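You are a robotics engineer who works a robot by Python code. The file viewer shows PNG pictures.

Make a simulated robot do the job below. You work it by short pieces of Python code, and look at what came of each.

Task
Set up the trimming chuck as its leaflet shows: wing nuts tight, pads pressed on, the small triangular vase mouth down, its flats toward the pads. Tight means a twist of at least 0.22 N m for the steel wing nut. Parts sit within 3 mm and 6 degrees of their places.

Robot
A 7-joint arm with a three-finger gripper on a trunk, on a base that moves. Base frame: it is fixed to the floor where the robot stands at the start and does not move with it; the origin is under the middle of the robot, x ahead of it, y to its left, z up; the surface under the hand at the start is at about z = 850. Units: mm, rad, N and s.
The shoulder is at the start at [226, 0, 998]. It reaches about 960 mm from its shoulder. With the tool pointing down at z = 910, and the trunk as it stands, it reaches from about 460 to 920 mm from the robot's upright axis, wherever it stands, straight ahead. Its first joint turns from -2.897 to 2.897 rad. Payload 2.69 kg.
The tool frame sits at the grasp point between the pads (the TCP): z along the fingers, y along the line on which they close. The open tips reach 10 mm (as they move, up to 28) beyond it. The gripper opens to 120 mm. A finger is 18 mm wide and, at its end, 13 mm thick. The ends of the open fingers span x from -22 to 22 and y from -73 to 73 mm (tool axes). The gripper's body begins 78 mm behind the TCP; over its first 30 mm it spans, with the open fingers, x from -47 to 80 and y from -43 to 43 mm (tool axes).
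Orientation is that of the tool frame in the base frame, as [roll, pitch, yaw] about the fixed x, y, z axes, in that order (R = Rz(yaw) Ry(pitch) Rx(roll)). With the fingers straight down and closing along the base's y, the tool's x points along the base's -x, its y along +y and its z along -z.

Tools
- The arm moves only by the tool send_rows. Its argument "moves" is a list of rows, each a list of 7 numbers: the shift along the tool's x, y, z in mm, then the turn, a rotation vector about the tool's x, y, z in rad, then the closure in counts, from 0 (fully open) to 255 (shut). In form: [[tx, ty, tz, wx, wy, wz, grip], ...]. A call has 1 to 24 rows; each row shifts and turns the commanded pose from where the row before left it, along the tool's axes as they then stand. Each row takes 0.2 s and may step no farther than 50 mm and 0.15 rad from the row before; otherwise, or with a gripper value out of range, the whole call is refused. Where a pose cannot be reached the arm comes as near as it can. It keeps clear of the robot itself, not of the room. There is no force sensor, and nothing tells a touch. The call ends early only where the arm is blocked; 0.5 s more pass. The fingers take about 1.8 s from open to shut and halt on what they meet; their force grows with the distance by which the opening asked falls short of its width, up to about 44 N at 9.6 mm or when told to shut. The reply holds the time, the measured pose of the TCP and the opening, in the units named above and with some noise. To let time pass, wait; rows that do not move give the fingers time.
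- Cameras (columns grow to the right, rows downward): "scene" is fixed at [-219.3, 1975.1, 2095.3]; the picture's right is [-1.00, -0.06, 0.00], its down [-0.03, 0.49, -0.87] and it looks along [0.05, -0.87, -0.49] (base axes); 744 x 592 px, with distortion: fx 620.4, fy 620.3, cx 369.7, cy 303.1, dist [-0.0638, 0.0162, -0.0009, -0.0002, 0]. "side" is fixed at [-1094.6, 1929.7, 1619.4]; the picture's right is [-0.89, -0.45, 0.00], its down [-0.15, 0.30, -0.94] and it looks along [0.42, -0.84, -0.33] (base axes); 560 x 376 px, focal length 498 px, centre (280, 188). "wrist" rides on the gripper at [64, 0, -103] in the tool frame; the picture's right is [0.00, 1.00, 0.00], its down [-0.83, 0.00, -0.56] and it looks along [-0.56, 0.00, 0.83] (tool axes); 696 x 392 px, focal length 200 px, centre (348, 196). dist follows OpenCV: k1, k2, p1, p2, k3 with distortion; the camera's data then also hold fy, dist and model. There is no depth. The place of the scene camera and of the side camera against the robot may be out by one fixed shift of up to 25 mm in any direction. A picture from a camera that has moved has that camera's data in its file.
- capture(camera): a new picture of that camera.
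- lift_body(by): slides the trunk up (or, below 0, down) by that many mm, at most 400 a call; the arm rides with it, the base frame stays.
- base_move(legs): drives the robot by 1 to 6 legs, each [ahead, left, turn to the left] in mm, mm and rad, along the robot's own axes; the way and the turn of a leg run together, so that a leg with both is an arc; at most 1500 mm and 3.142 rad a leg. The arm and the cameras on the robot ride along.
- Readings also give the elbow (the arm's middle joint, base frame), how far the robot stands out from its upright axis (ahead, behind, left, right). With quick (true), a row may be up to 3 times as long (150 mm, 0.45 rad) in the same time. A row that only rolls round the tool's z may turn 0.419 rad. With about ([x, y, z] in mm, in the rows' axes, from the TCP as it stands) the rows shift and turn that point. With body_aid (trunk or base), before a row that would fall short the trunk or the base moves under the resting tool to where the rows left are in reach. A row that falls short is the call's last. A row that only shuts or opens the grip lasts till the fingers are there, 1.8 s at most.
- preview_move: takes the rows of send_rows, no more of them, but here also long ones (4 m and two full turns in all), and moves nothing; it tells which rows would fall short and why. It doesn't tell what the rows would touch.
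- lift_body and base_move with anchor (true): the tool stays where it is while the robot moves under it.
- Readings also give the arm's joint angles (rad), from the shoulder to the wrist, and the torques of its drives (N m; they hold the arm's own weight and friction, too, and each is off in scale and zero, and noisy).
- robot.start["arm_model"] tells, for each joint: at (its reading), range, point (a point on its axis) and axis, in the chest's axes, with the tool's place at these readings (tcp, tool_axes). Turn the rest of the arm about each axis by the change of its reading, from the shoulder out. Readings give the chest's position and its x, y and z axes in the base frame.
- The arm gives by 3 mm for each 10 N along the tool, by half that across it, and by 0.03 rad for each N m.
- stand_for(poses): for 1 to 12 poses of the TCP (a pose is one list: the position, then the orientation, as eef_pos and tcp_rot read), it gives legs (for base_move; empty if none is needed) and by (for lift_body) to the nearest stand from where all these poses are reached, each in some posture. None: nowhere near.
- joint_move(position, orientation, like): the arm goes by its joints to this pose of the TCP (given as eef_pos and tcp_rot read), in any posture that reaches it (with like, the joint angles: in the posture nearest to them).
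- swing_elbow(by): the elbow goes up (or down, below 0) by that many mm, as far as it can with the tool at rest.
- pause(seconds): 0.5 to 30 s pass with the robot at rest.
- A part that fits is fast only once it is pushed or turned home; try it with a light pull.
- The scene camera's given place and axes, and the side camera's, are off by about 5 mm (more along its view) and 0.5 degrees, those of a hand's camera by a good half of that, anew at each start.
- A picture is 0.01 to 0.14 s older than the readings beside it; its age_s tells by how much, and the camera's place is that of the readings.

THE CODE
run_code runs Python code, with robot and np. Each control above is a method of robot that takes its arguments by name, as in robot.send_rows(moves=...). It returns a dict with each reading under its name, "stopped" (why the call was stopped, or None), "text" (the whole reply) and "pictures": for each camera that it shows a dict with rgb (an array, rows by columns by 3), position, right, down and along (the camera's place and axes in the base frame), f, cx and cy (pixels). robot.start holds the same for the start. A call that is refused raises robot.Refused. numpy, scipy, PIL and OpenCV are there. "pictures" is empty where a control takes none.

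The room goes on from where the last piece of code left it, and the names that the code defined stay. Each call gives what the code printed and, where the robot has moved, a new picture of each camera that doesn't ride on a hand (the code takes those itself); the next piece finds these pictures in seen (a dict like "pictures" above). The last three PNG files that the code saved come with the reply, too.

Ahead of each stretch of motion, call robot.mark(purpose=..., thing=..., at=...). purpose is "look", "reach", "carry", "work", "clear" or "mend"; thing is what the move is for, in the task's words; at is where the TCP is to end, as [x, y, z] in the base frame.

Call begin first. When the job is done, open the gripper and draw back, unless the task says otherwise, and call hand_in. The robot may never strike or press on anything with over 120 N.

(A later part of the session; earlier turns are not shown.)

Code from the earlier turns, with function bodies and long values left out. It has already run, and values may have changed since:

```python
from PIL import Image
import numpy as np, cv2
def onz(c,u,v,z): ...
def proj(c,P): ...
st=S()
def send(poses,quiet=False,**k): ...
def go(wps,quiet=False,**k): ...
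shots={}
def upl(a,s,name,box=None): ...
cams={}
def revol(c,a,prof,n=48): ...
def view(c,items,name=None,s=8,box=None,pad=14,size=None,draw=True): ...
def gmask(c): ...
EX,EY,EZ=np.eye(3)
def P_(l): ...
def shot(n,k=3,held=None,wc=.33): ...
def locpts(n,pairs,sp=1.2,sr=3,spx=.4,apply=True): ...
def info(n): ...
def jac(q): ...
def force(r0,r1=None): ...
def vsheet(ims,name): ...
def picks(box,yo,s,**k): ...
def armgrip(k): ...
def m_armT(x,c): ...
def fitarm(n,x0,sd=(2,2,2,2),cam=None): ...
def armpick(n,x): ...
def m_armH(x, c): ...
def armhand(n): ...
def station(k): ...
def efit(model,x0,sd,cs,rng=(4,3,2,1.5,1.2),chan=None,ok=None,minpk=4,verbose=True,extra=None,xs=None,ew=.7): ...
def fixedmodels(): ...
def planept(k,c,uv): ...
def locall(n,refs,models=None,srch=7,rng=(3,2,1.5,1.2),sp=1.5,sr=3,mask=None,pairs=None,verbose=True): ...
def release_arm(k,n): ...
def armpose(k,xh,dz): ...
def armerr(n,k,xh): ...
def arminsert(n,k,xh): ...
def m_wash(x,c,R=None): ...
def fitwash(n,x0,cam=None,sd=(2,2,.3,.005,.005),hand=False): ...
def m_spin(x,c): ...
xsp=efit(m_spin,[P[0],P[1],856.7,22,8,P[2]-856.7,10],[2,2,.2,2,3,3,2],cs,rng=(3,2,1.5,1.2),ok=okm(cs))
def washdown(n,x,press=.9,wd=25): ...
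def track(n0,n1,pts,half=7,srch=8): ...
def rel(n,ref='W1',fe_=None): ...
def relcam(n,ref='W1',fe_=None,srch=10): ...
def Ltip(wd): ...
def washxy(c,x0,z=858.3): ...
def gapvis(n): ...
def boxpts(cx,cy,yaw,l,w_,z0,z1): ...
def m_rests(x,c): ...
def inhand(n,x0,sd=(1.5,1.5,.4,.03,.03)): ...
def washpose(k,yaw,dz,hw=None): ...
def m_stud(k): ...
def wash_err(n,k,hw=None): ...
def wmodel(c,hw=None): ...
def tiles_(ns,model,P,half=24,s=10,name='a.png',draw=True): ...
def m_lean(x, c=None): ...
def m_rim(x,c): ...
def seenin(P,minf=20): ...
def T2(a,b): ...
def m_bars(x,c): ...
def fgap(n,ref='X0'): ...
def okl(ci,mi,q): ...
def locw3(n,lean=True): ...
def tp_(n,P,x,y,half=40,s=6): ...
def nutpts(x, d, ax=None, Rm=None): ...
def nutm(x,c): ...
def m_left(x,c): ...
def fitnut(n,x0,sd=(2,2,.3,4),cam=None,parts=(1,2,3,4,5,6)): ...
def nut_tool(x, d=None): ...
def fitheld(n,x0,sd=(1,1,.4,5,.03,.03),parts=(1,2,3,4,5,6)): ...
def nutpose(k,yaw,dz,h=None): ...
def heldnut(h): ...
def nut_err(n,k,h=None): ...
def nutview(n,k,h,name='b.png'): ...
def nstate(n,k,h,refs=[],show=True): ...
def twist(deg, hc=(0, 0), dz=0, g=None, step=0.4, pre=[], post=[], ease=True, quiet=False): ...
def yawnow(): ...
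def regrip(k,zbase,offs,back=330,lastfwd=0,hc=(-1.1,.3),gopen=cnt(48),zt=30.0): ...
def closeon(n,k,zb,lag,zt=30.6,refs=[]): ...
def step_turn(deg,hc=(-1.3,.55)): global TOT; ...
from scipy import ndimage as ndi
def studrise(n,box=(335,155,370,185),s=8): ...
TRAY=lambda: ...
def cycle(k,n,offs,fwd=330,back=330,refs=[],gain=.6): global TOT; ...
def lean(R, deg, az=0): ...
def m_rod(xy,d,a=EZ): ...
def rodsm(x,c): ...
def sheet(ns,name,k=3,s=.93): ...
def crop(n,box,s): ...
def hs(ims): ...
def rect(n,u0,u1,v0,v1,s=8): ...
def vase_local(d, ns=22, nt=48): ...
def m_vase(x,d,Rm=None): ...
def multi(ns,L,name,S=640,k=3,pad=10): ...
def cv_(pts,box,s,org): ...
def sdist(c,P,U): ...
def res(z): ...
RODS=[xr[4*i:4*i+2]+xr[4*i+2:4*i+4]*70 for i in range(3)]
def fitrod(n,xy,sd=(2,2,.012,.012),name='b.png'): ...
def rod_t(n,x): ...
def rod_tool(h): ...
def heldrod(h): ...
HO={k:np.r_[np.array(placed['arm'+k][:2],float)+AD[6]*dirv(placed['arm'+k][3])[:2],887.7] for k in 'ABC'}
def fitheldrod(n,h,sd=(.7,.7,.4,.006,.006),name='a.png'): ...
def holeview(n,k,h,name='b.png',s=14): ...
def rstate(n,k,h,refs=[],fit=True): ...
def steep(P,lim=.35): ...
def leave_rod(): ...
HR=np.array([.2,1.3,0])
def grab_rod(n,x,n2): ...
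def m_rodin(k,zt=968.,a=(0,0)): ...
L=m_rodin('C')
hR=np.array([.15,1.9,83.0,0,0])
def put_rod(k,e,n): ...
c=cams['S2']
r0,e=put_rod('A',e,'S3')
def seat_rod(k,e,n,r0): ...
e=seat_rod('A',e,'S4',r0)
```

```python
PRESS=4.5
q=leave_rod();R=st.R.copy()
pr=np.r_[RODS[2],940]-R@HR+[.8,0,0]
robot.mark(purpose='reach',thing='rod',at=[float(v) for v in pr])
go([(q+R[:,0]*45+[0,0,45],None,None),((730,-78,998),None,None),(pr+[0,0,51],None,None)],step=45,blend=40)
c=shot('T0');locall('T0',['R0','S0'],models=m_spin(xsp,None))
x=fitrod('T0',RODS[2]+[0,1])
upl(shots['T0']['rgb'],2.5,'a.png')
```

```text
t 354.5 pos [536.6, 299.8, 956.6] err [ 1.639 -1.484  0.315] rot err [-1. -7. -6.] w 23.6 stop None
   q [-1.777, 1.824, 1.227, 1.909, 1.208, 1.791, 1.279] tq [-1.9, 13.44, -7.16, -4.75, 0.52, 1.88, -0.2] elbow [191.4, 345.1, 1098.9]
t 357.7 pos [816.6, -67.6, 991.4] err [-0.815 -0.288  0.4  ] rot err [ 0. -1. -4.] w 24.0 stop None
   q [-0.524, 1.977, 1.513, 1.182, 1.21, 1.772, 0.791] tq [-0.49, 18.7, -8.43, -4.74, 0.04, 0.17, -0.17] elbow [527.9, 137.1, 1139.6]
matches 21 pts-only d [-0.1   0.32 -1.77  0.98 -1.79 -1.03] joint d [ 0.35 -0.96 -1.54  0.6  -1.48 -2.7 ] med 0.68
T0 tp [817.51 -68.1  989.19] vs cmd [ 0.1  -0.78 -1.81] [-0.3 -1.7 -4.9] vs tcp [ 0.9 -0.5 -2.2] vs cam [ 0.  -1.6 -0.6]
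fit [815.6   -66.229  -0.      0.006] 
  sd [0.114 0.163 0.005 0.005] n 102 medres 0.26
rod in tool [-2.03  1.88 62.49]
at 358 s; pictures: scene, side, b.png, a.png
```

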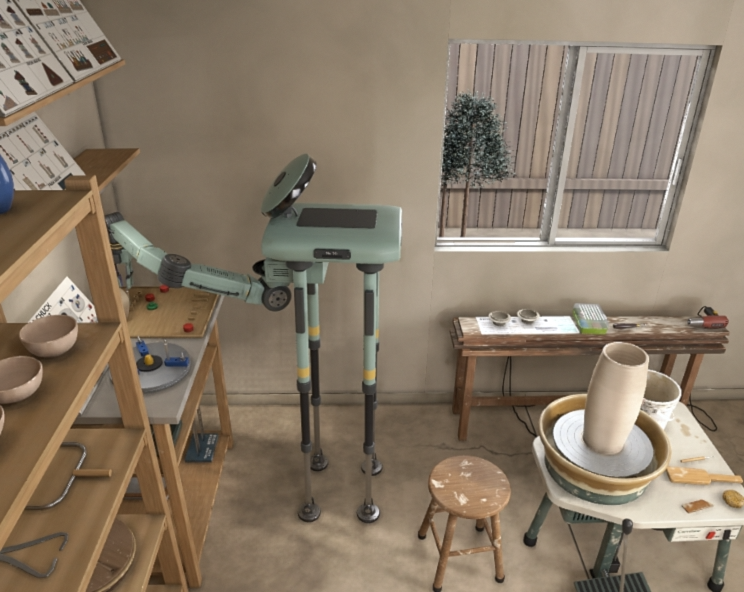

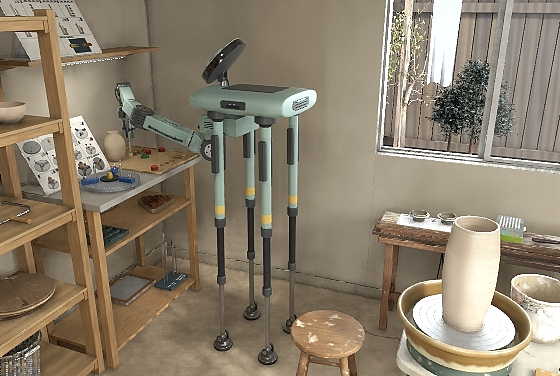

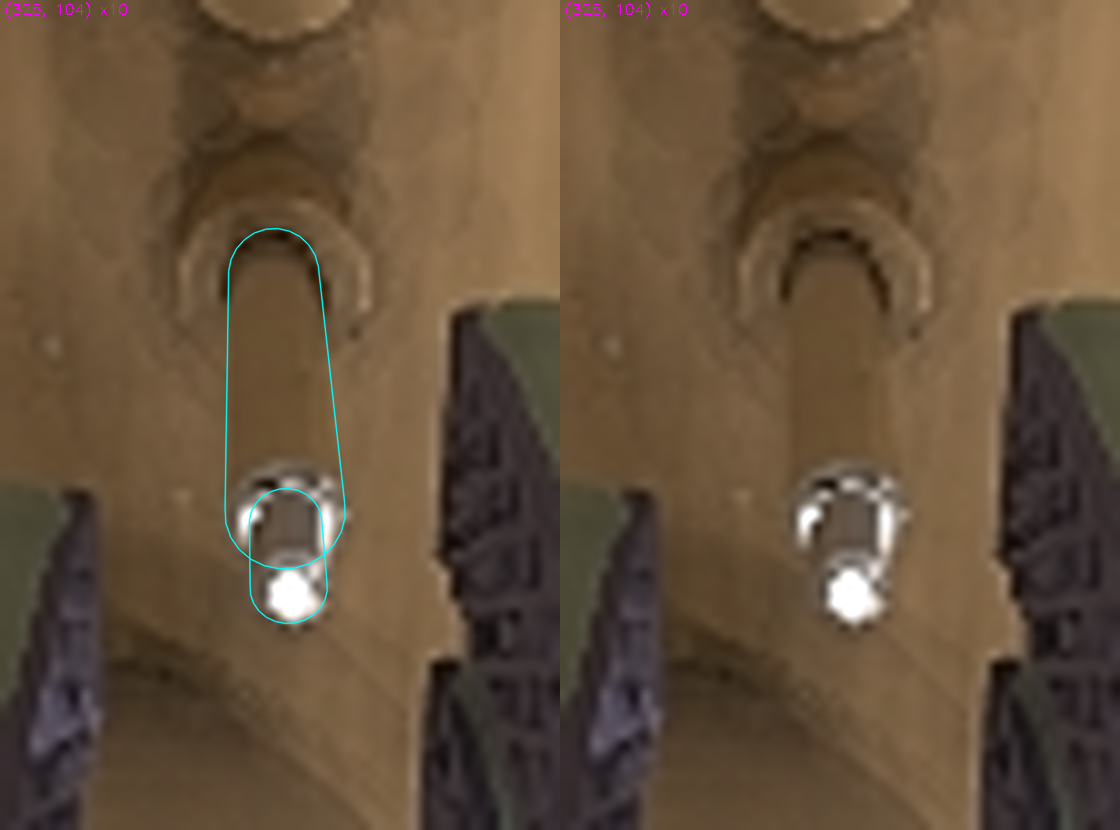

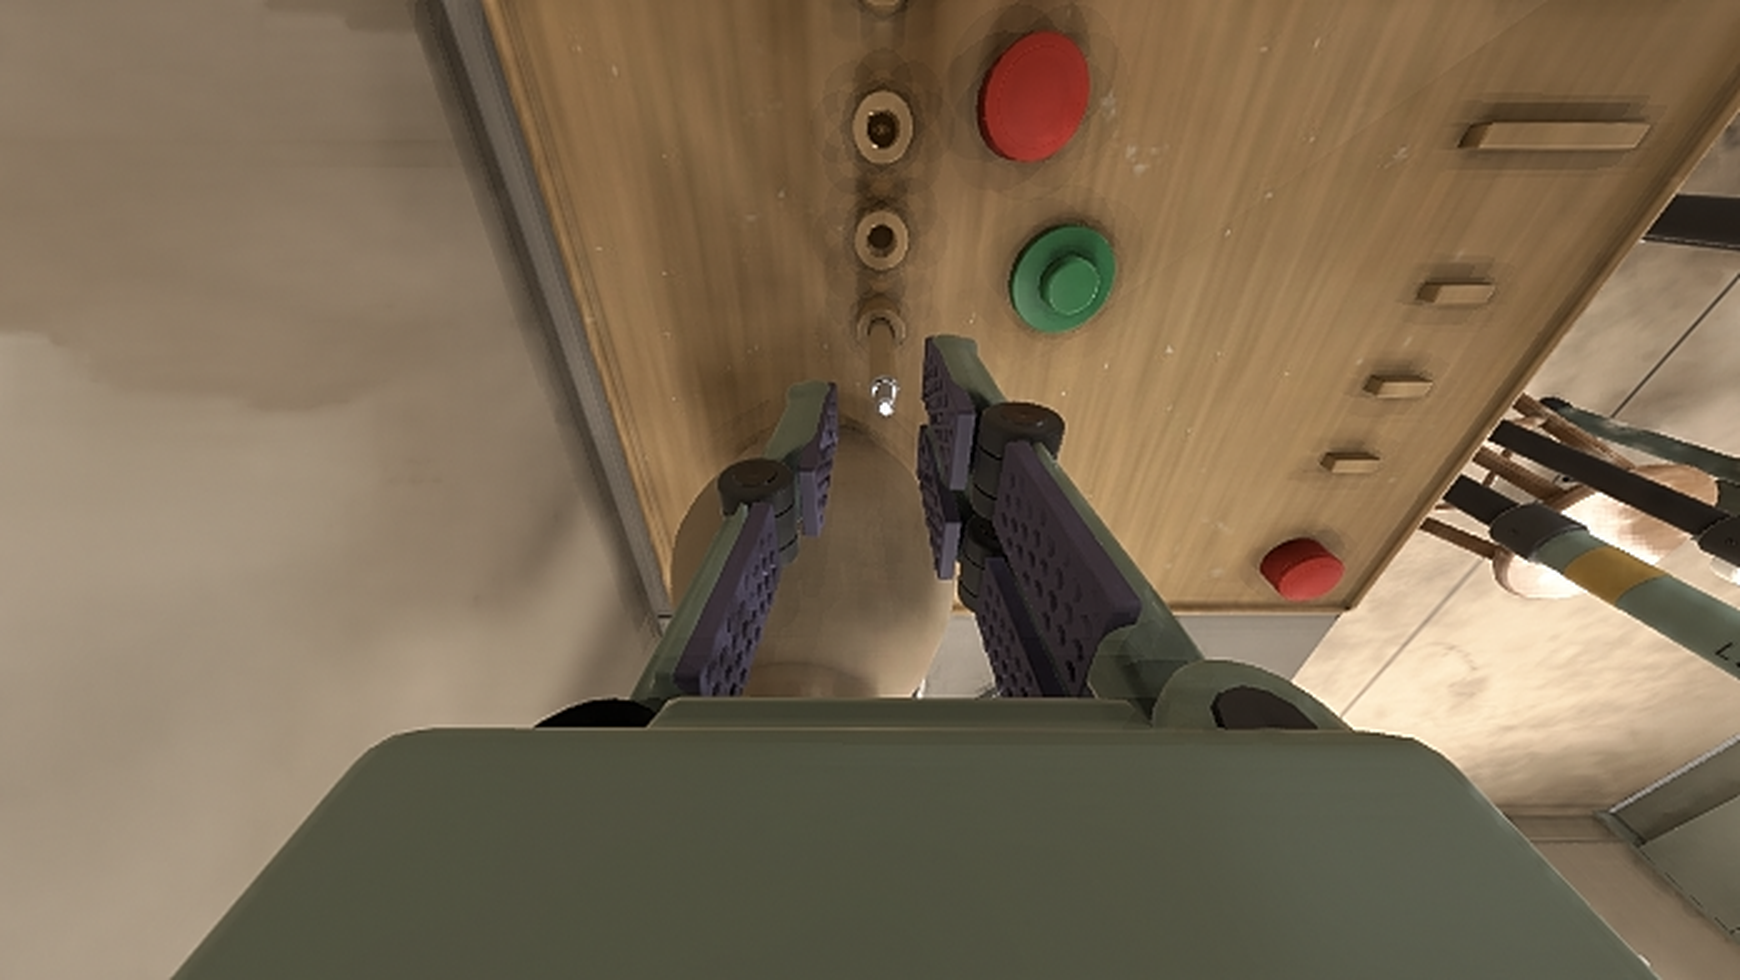

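```python
def avgcap(cam,k=6):
    cs=[robot.capture(camera=cam)['pictures'][cam] for i in range(k)];return np.mean([c['rgb'].astype(float) for c in cs],0).round().astype(np.uint8)
def fixedlook(name='a.png'):
    a=avgcap('scene');b=avgcap('side')
    A=cv2.resize(np.ascontiguousarray(a[300:400,110:215]),None,fx=9,fy=9,interpolation=cv2.INTER_CUBIC)
    B=cv2.resize(np.ascontiguousarray(b[130:200,72:145]),None,fx=13,fy=13,interpolation=cv2.INTER_CUBIC)
    Image.fromarray(hs([A,B])).save(name);return a,b
_=fixedlook()
Image.fromarray(hs([crop('T0',(330,230,430,290),10)])).save('b.png')
```

```text
at 358 s; pictures: a.png, b.png
```

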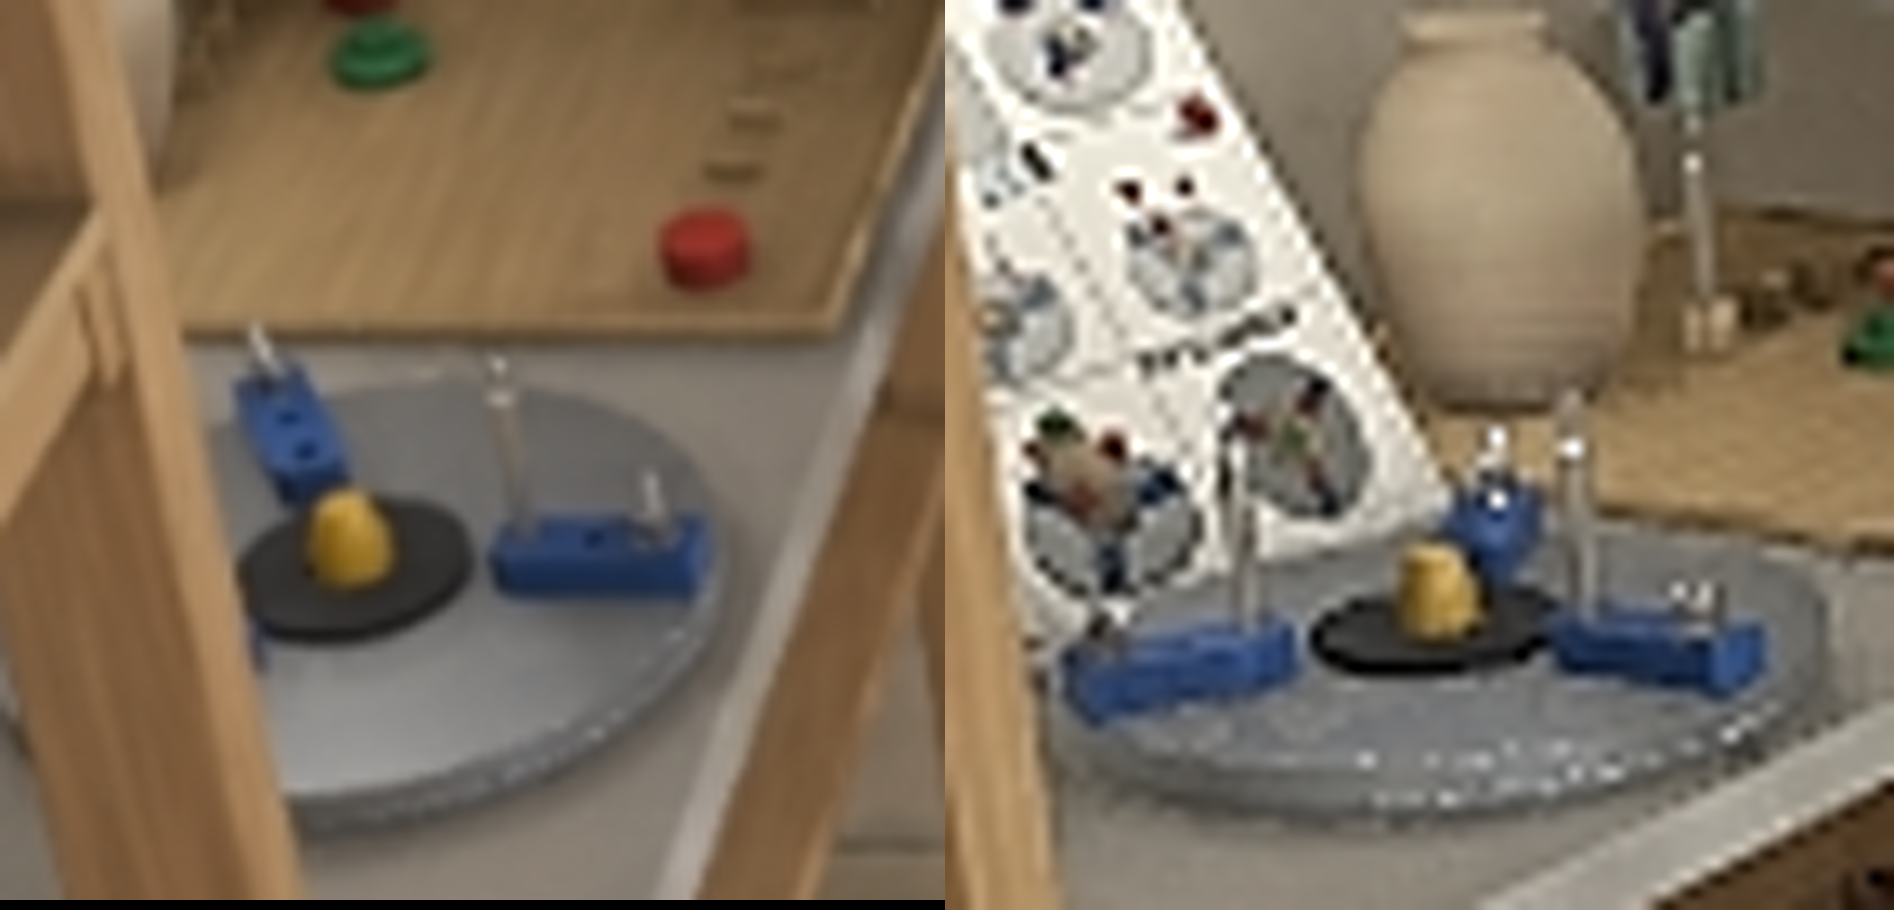

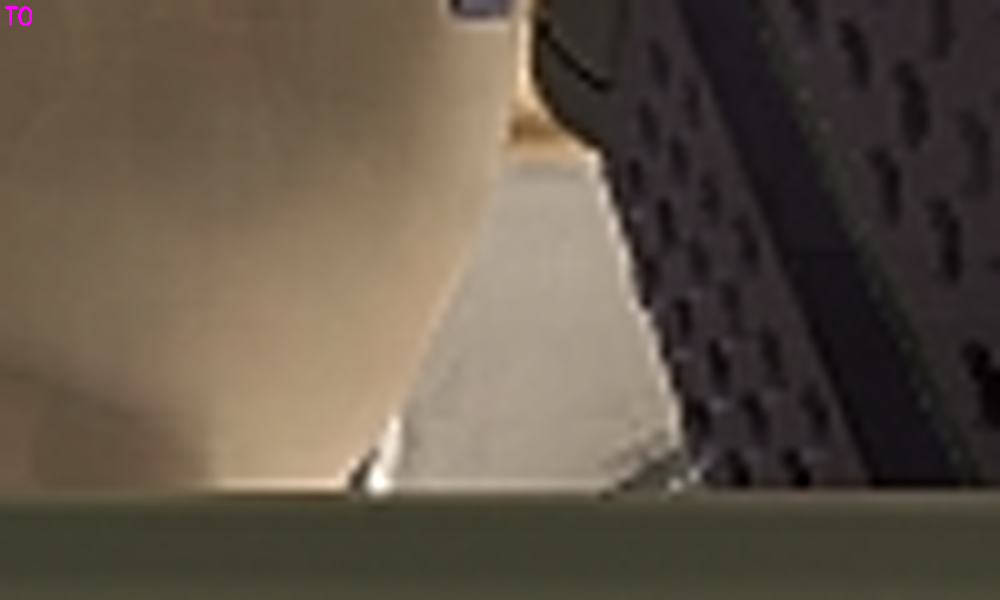

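```python
grab_rod('T0',x,'T1')
```

```text
t 359.8 pos [814.7, -66.9, 940.0] err [-2.049 -1.161 -1.209] rot err [-1. -2. -3.] w 6.7 stop None
   q [-0.562, 1.916, 1.543, 1.285, 1.246, 1.691, 0.749] tq [0.41, 18.36, -9.02, -4.08, -0.3, 0.2, -0.1] elbow [529.6, 151.5, 1119.0]
matches 16 pts-only d [ 1.28 -0.23 -1.69  0.1  -1.66  0.24] joint d [ 1.26 -0.27 -1.77  0.24 -1.53  0.44] med 0.42
T1 tp [816.29 -66.71 938.76] vs cmd [-0.45 -0.97 -2.45] [ 0.2 -2.7 -0.1] vs tcp [ 1.6  0.2 -1.2] vs cam [ 2.6 -0.  -1.6]
top track [[354.   198.   354.25 199.55   1.  ]]
at 360 s; pictures: scene, side, a.png
```

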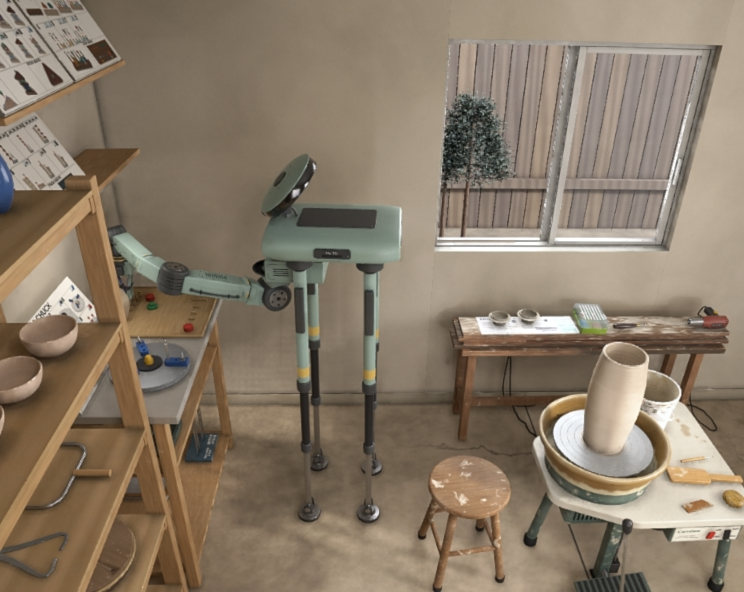

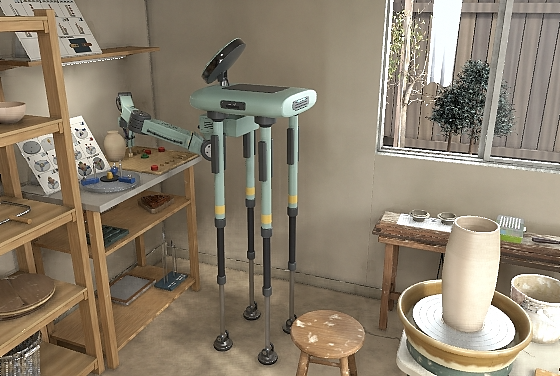

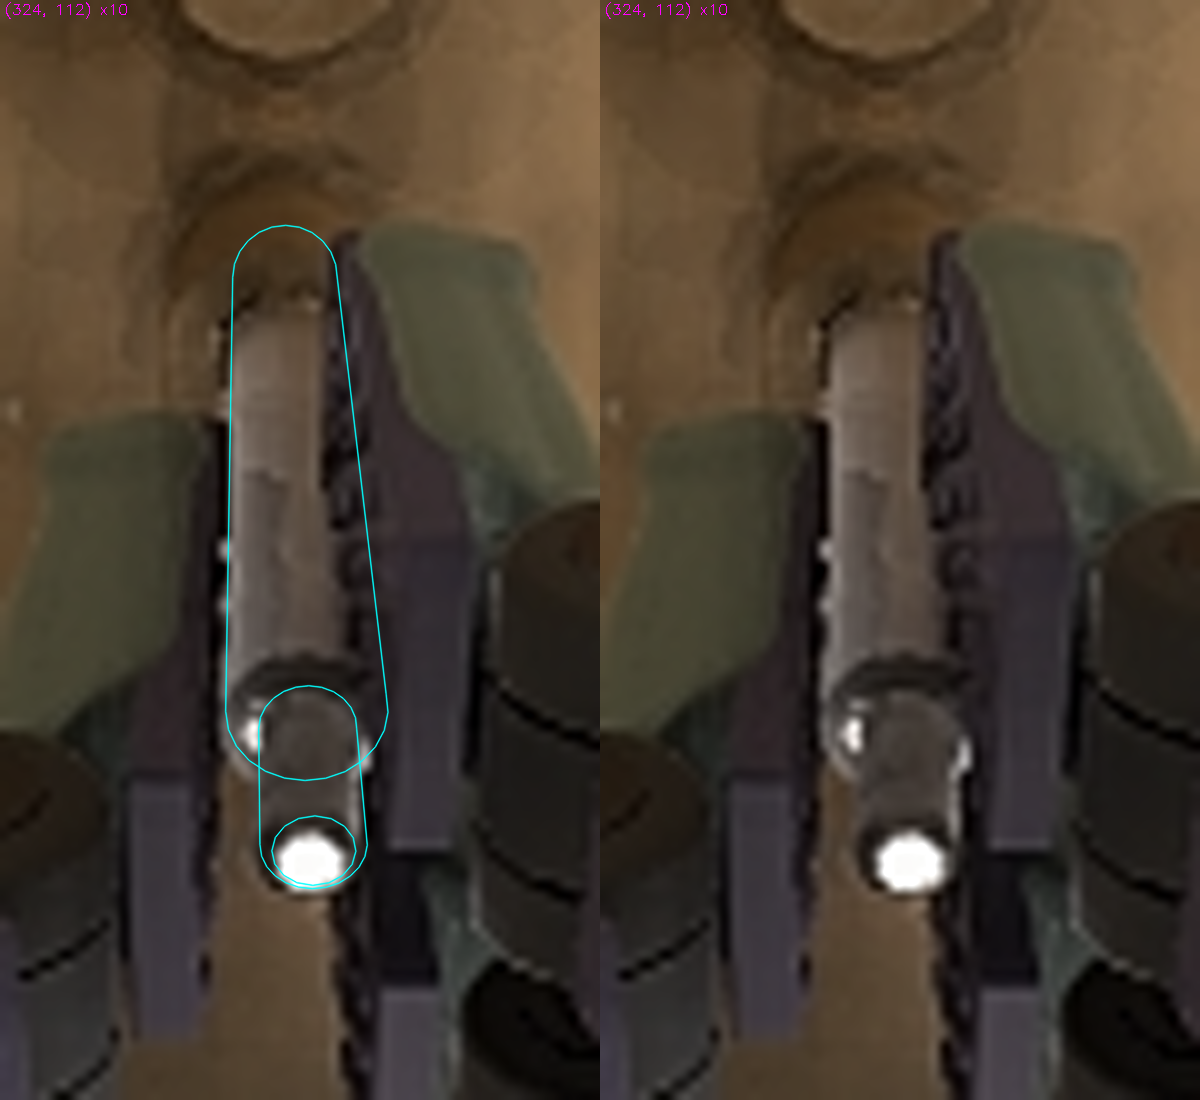

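```python
hR=np.array([.15,1.9,81.6,0,0]);R=st.R.copy();q=st.p.copy()
p=HO['B']+[0,0,7.5]-R@hR[:3]-[.7,-2,0]
robot.mark(purpose='carry',thing='rod',at=[float(v) for v in p-[0,0,24]])
go([(q+[0,0,32],None,None),(q+[-20,-3,62],None,None),((725,-68,1015),None,None),(p+[4,-15,36],None,None),(p,None,None)],step=45,blend=18)
hR2,e=rstate('T2','B',hR,fit=False)
c=cams['T2'];L=m_rodin('A',967.5)+m_rodin('C',967.5)
Image.fromarray(hs([view(c,L[:2],s=8,pad=14),view(c,L[:2],s=8,pad=14,draw=False)])).save('a.png')
```

```text
t 362.9 pos [639.0, 252.2, 976.7] err [-0.106  0.626 -0.1  ] rot err [-0.  1. -4.] w 6.7 stop None
   q [-1.456, 1.887, 1.29, 1.698, 1.213, 1.794, 1.168] tq [0.75, 14.74, -9.05, -4.7, -0.06, 0.38, -0.24] elbow [298.4, 333.6, 1118.9]
rod bottom rel hole [0.32 1.48 6.17] tool [-1.45 -0.43 -6.17] lean mrad [ 1.6 -0. ] true-cmd [ 1.15 -0.53 -1.33]
at 363 s; pictures: scene, side, b.png, a.png
```

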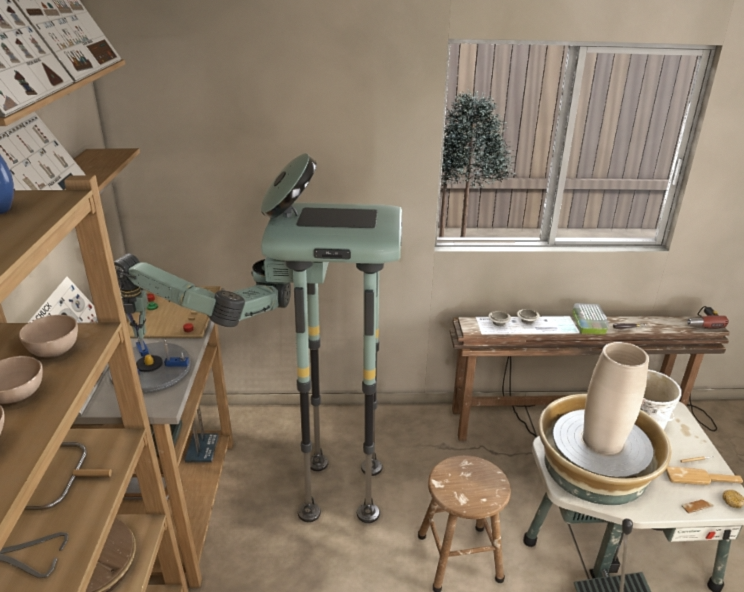

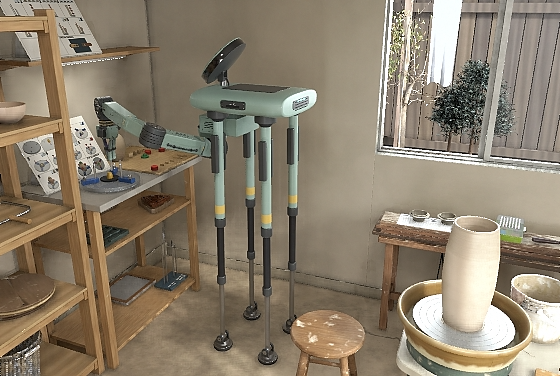

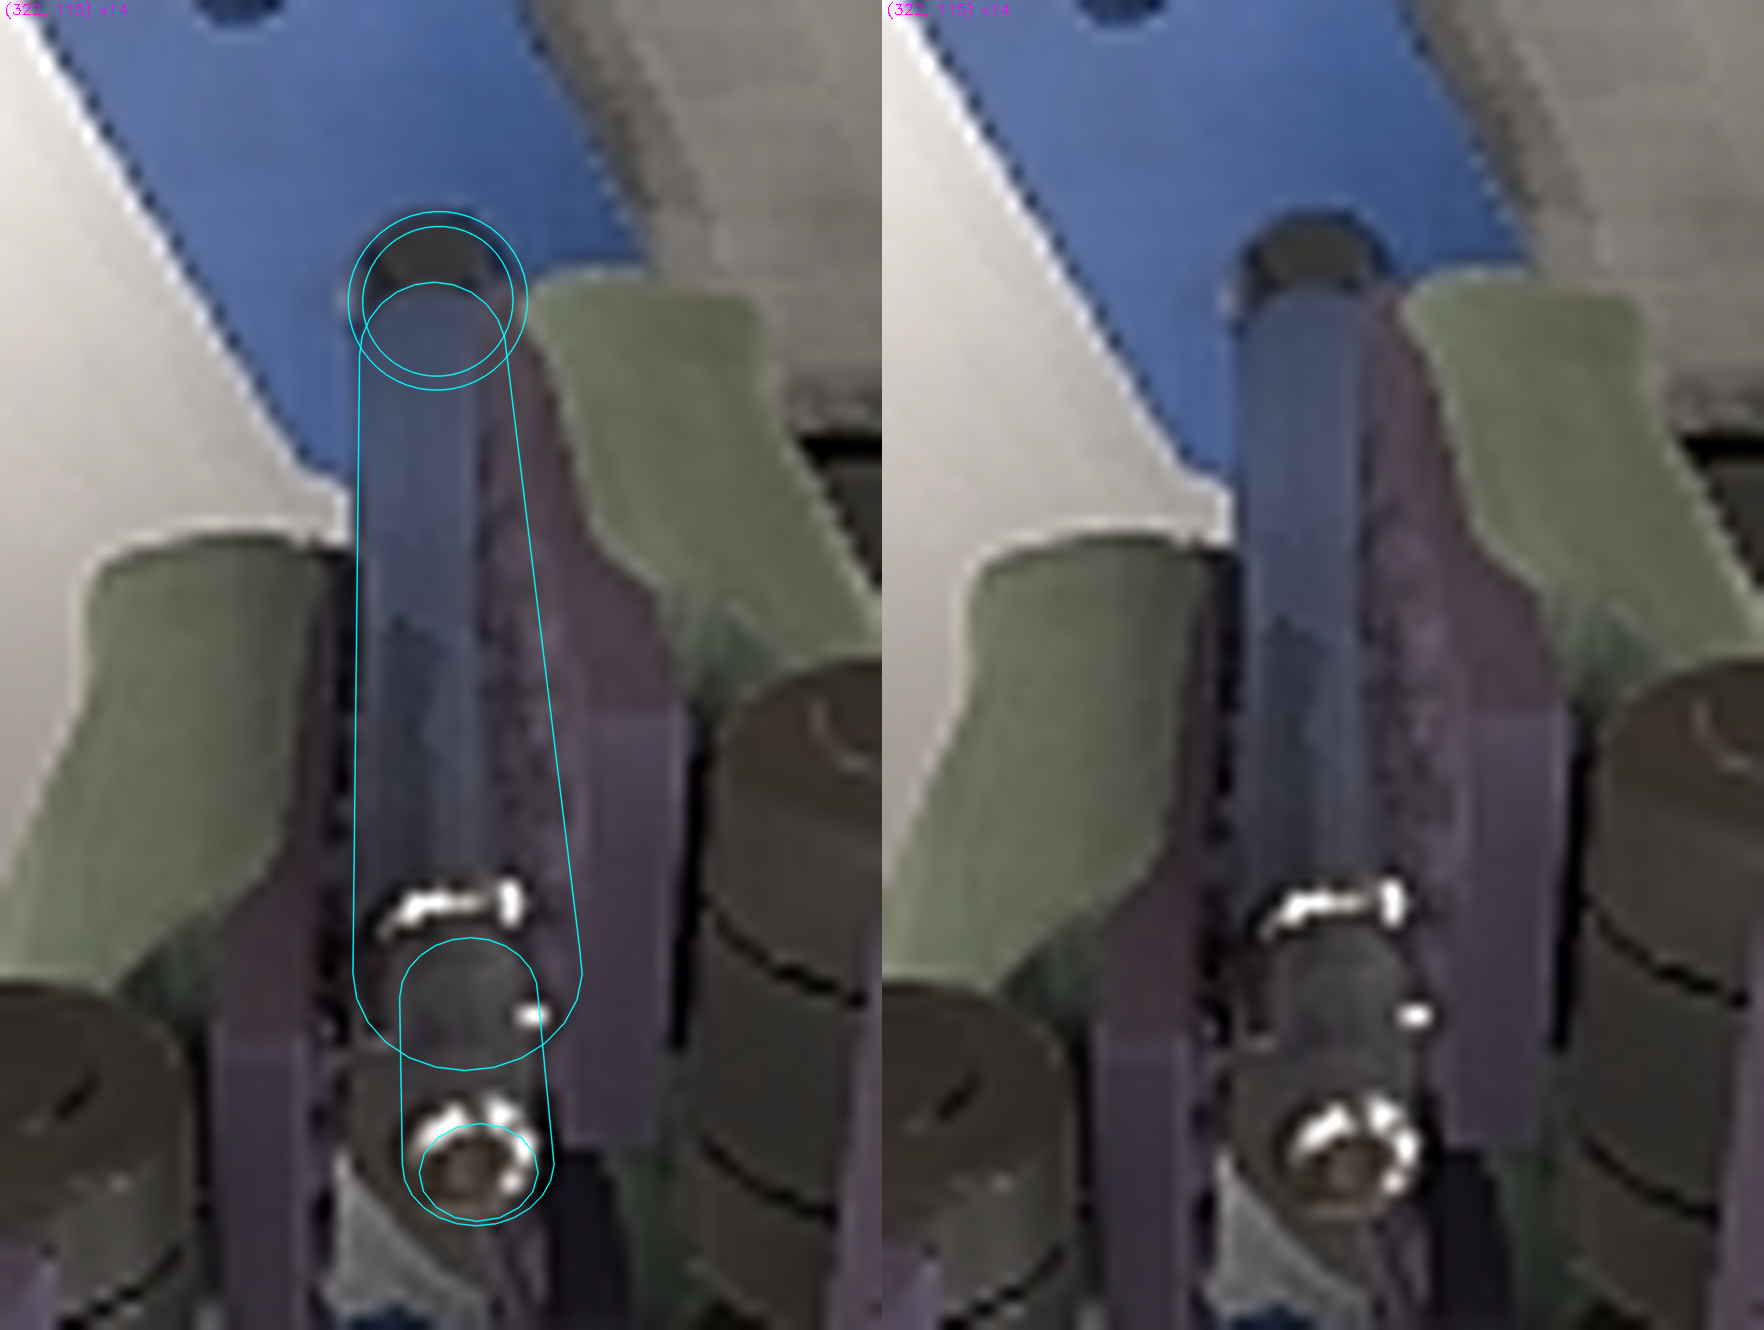

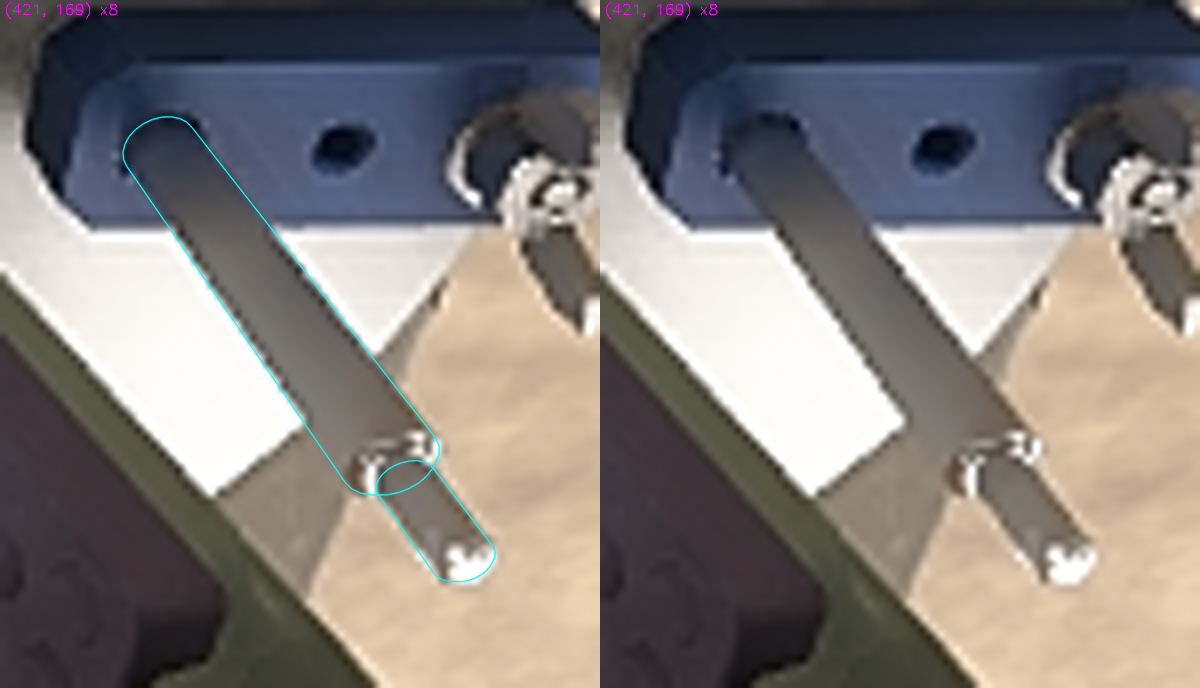

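```python
hR=np.array([.15,1.55,81.6,0,0])
c=cams['T2'];e=c['tp']+c['tR']@hR[:3]-HO['B']
r0,e=put_rod('B',e,'T3')
assert e[2]<-4
e=seat_rod('B',e,'T4',r0)
```

```text
t 363.5 pos [639.4, 249.9, 973.9] err [ 0.866 -0.393  1.471] rot err [ 0. -2. -3.] w 6.7 stop None
   q [-1.456, 1.883, 1.293, 1.709, 1.216, 1.789, 1.159] tq [0.61, 13.94, -9.1, -4.81, -0.09, 0.28, -0.08] elbow [299.5, 336.0, 1118.2]
rod bottom rel hole [ 0.97 -0.77  2.16] tool [ 0.85 -0.9  -2.16] lean mrad [0.7 0.3] true-cmd [ 1.95 -1.5  -0.97]
t 364.5 pos [637.9, 250.3, 962.9] err [ 0.093 -0.571 -1.366] rot err [-5. -4. -4.] w 6.3 stop None
   q [-1.464, 1.868, 1.302, 1.724, 1.227, 1.773, 1.157] tq [0.02, 14.31, -8.5, -4.75, 0.07, 1.02, -0.09] elbow [296.3, 335.4, 1110.8]
  force on hand [ 2.6 -1.4  0.2] dtq [-0.59  0.37  0.6   0.06  0.16  0.74 -0.01]
rod bottom rel hole [ 0.64 -0.89 -7.24] tool [ 0.91 -0.55  7.24] lean mrad [-2.2  3.6] true-cmd [ 2.11 -1.92 -2.2 ]
t 365.5 pos [639.1, 250.1, 952.8] err [ 1.293 -0.471  3.694] rot err [ -1. -11.  -4.] w 6.3 stop None
   q [-1.47, 1.854, 1.312, 1.745, 1.243, 1.756, 1.15] tq [-0.62, 10.08, -2.76, -1.9, -0.16, 0.95, -0.18] elbow [292.9, 340.6, 1108.5]
  force on hand [ 3.  -0.2 16.4] dtq [-1.23 -3.86  6.34  2.91 -0.07  0.67 -0.1 ]
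rod bottom rel hole [  0.6   -0.88 -16.3 ] tool [ 0.89 -0.46 16.3 ] lean mrad [-4.8  1.3] true-cmd [ 1.86 -1.8   3.9 ]
at 366 s; pictures: scene, side, b.png
```

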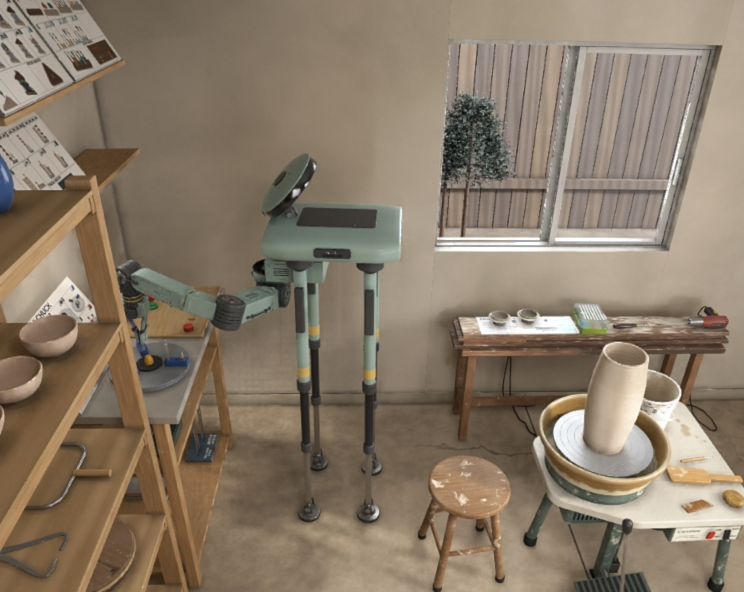

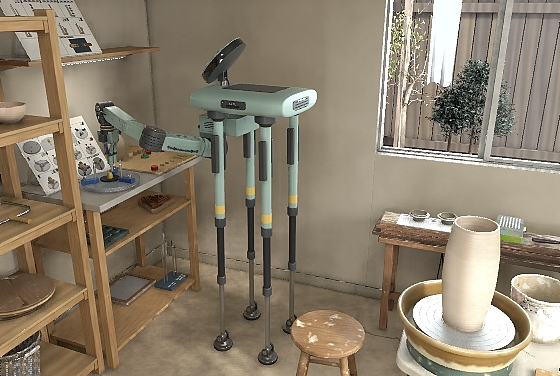

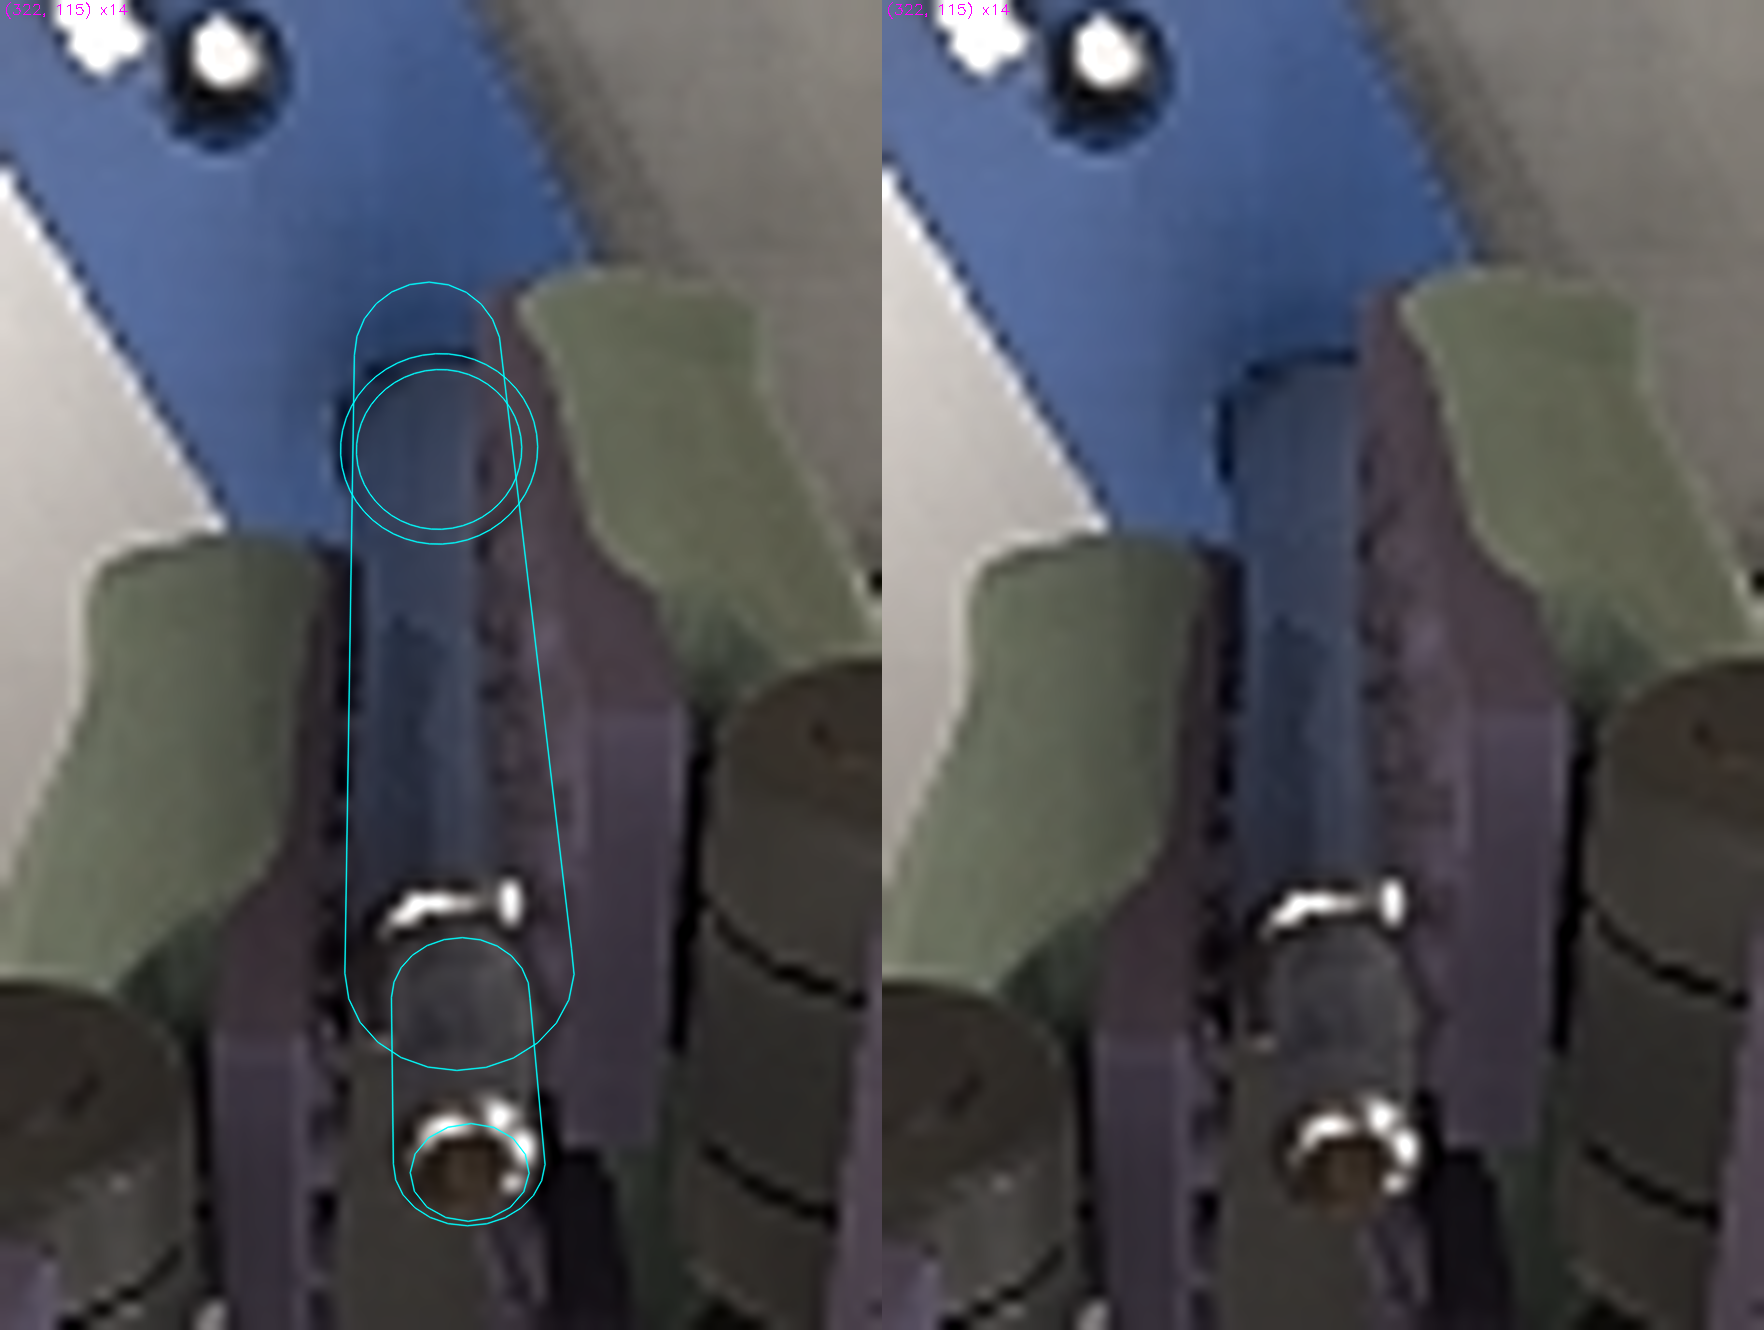

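```python
def m_pad(C,d,a=EZ):
    R,H,ch,cr=d
    return [('hull',revol(C,a,[(0,R),(H-ch,R),(H-ch*.35,R-cr*.35),(H,R-cr)],48))]
PD=np.array([18,21,3.5,3.5]);RED=(1,-.7,-.3)
P0s=[(545,66),(745,-215),(770,-150)]
for p_ in P0s: print([(a,b) for a,b,_ in seenin(np.array([*p_,870.]))][:60:2])
def redblob(n,P):
    c=cams[n];a=c['rgb'].astype(float);m=(a[...,0]>2.2*a[...,1])&(a[...,0]>30);lab,k=ndi.label(m);u=proj(c,P)
    cm=np.array(ndi.center_of_mass(m,lab,range(1,k+1)))[:,::-1];sz=ndi.sum(m,lab,range(1,k+1));i=np.argmin(np.linalg.norm(cm-u,axis=1)+1e3*(sz<200));return onz(c,*cm[i],867.)
PV=[['X1','N0','P3','B11','B13'],['R0','Z5','Y0','S0'],['R0','T0','Q0','Y6','Z5','R1']]
pads=[]
for p_,vs in zip(P0s,PV):
    pads.append(np.median([redblob(n,np.array([*p_,867.])) for n in vs],0));print(pads[-1])
xp=[]
for P,vs in zip(pads,PV):
    cs=[cams[n] for n in vs];mk=[gmask(c) for c in cs]
    x=efit(lambda x,c:m_pad([x[0],x[1],856.7],x[2:]),[P[0],P[1],*PD],[2,2,1,1.5,1,1],cs,rng=(4,3,2,1.5),chan=RED,minpk=6,ok=lambda ci,mi,q:mk[ci][int(q[1]),int(q[0])]>0);xp.append(x)
ims=[]
for x,vs in zip(xp,PV):
    ims.append(hs([cv2.resize(view(cams[n],m_pad([x[0],x[1],856.7],x[2:]),size=480,pad=6),(480,480)) for n in vs[:4]]))
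Image.fromarray(np.vstack(ims)).save('a.png')
```

```text
[(107, 'B10'), (119, 'B9a'), (125, 'X2'), (147, 'B12'), (155, 'B14'), (159, 'P10'), (160, 'P8'), (163, 'P5'), (167, 'P11'), (169, 'B11'), (172, 'M1n'), (178, 'M5'), (179, 'N15'), (181, 'M4'), (207, 'M3'), (220, 'C8'), (220, 'Q3'), (225, 'C6'), (233, 'Y6n'), (242, 'nA12'), (245, 'N11'), (245, 'Q1'), (264, 'T1'), (268, 'Y4'), (269, 'Y2'), (276, 'w0'), (284, 'S1')]
[(113, 'Q0'), (116, 'B8r'), (122, 'Y5'), (123, 'Y2'), (132, 'Y0'), (138, 'B7r'), (140, 'R2'), (163, 'Z6'), (167, 'Z3'), (168, 'Z2'), (172, 'Z1n'), (241, 'P6'), (414, 'C9'), (418, 'C7'), (437, 'C5')]
[(123, 'Y6'), (126, 'Q2'), (135, 'Q1'), (151, 'B8'), (155, 'S1'), (166, 'Y3'), (173, 'B7r'), (175, 'R2'), (187, 'Z0'), (203, 'Z6'), (206, 'Z2'), (206, 'Z4'), (210, 'Z1n'), (247, 'P9'), (279, 'B13a'), (287, 'N15'), (297, 'B13'), (403, 'C8'), (407, 'C6')]
[541.512  61.114 867.   ]
[ 736.157 -229.783  867.   ]
[ 768.745 -151.28   867.   ]
fit [542.609  60.445  17.679  19.328   1.346   4.134] 
  sd [0.039 0.043 0.037 0.375 0.391 0.823] n 707 medres 0.25
fit [ 735.558 -229.159   17.619   19.662    1.788    4.292] 
  sd [0.06  0.041 0.042 0.366 0.374 0.904] n 433 medres 0.27
fit [ 768.724 -149.915   17.624   19.431    2.182    4.613] 
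  sd [0.071 0.045 0.042 0.364 0.382 0.872] n 648 medres 0.21
at 366 s; pictures: a.png
```

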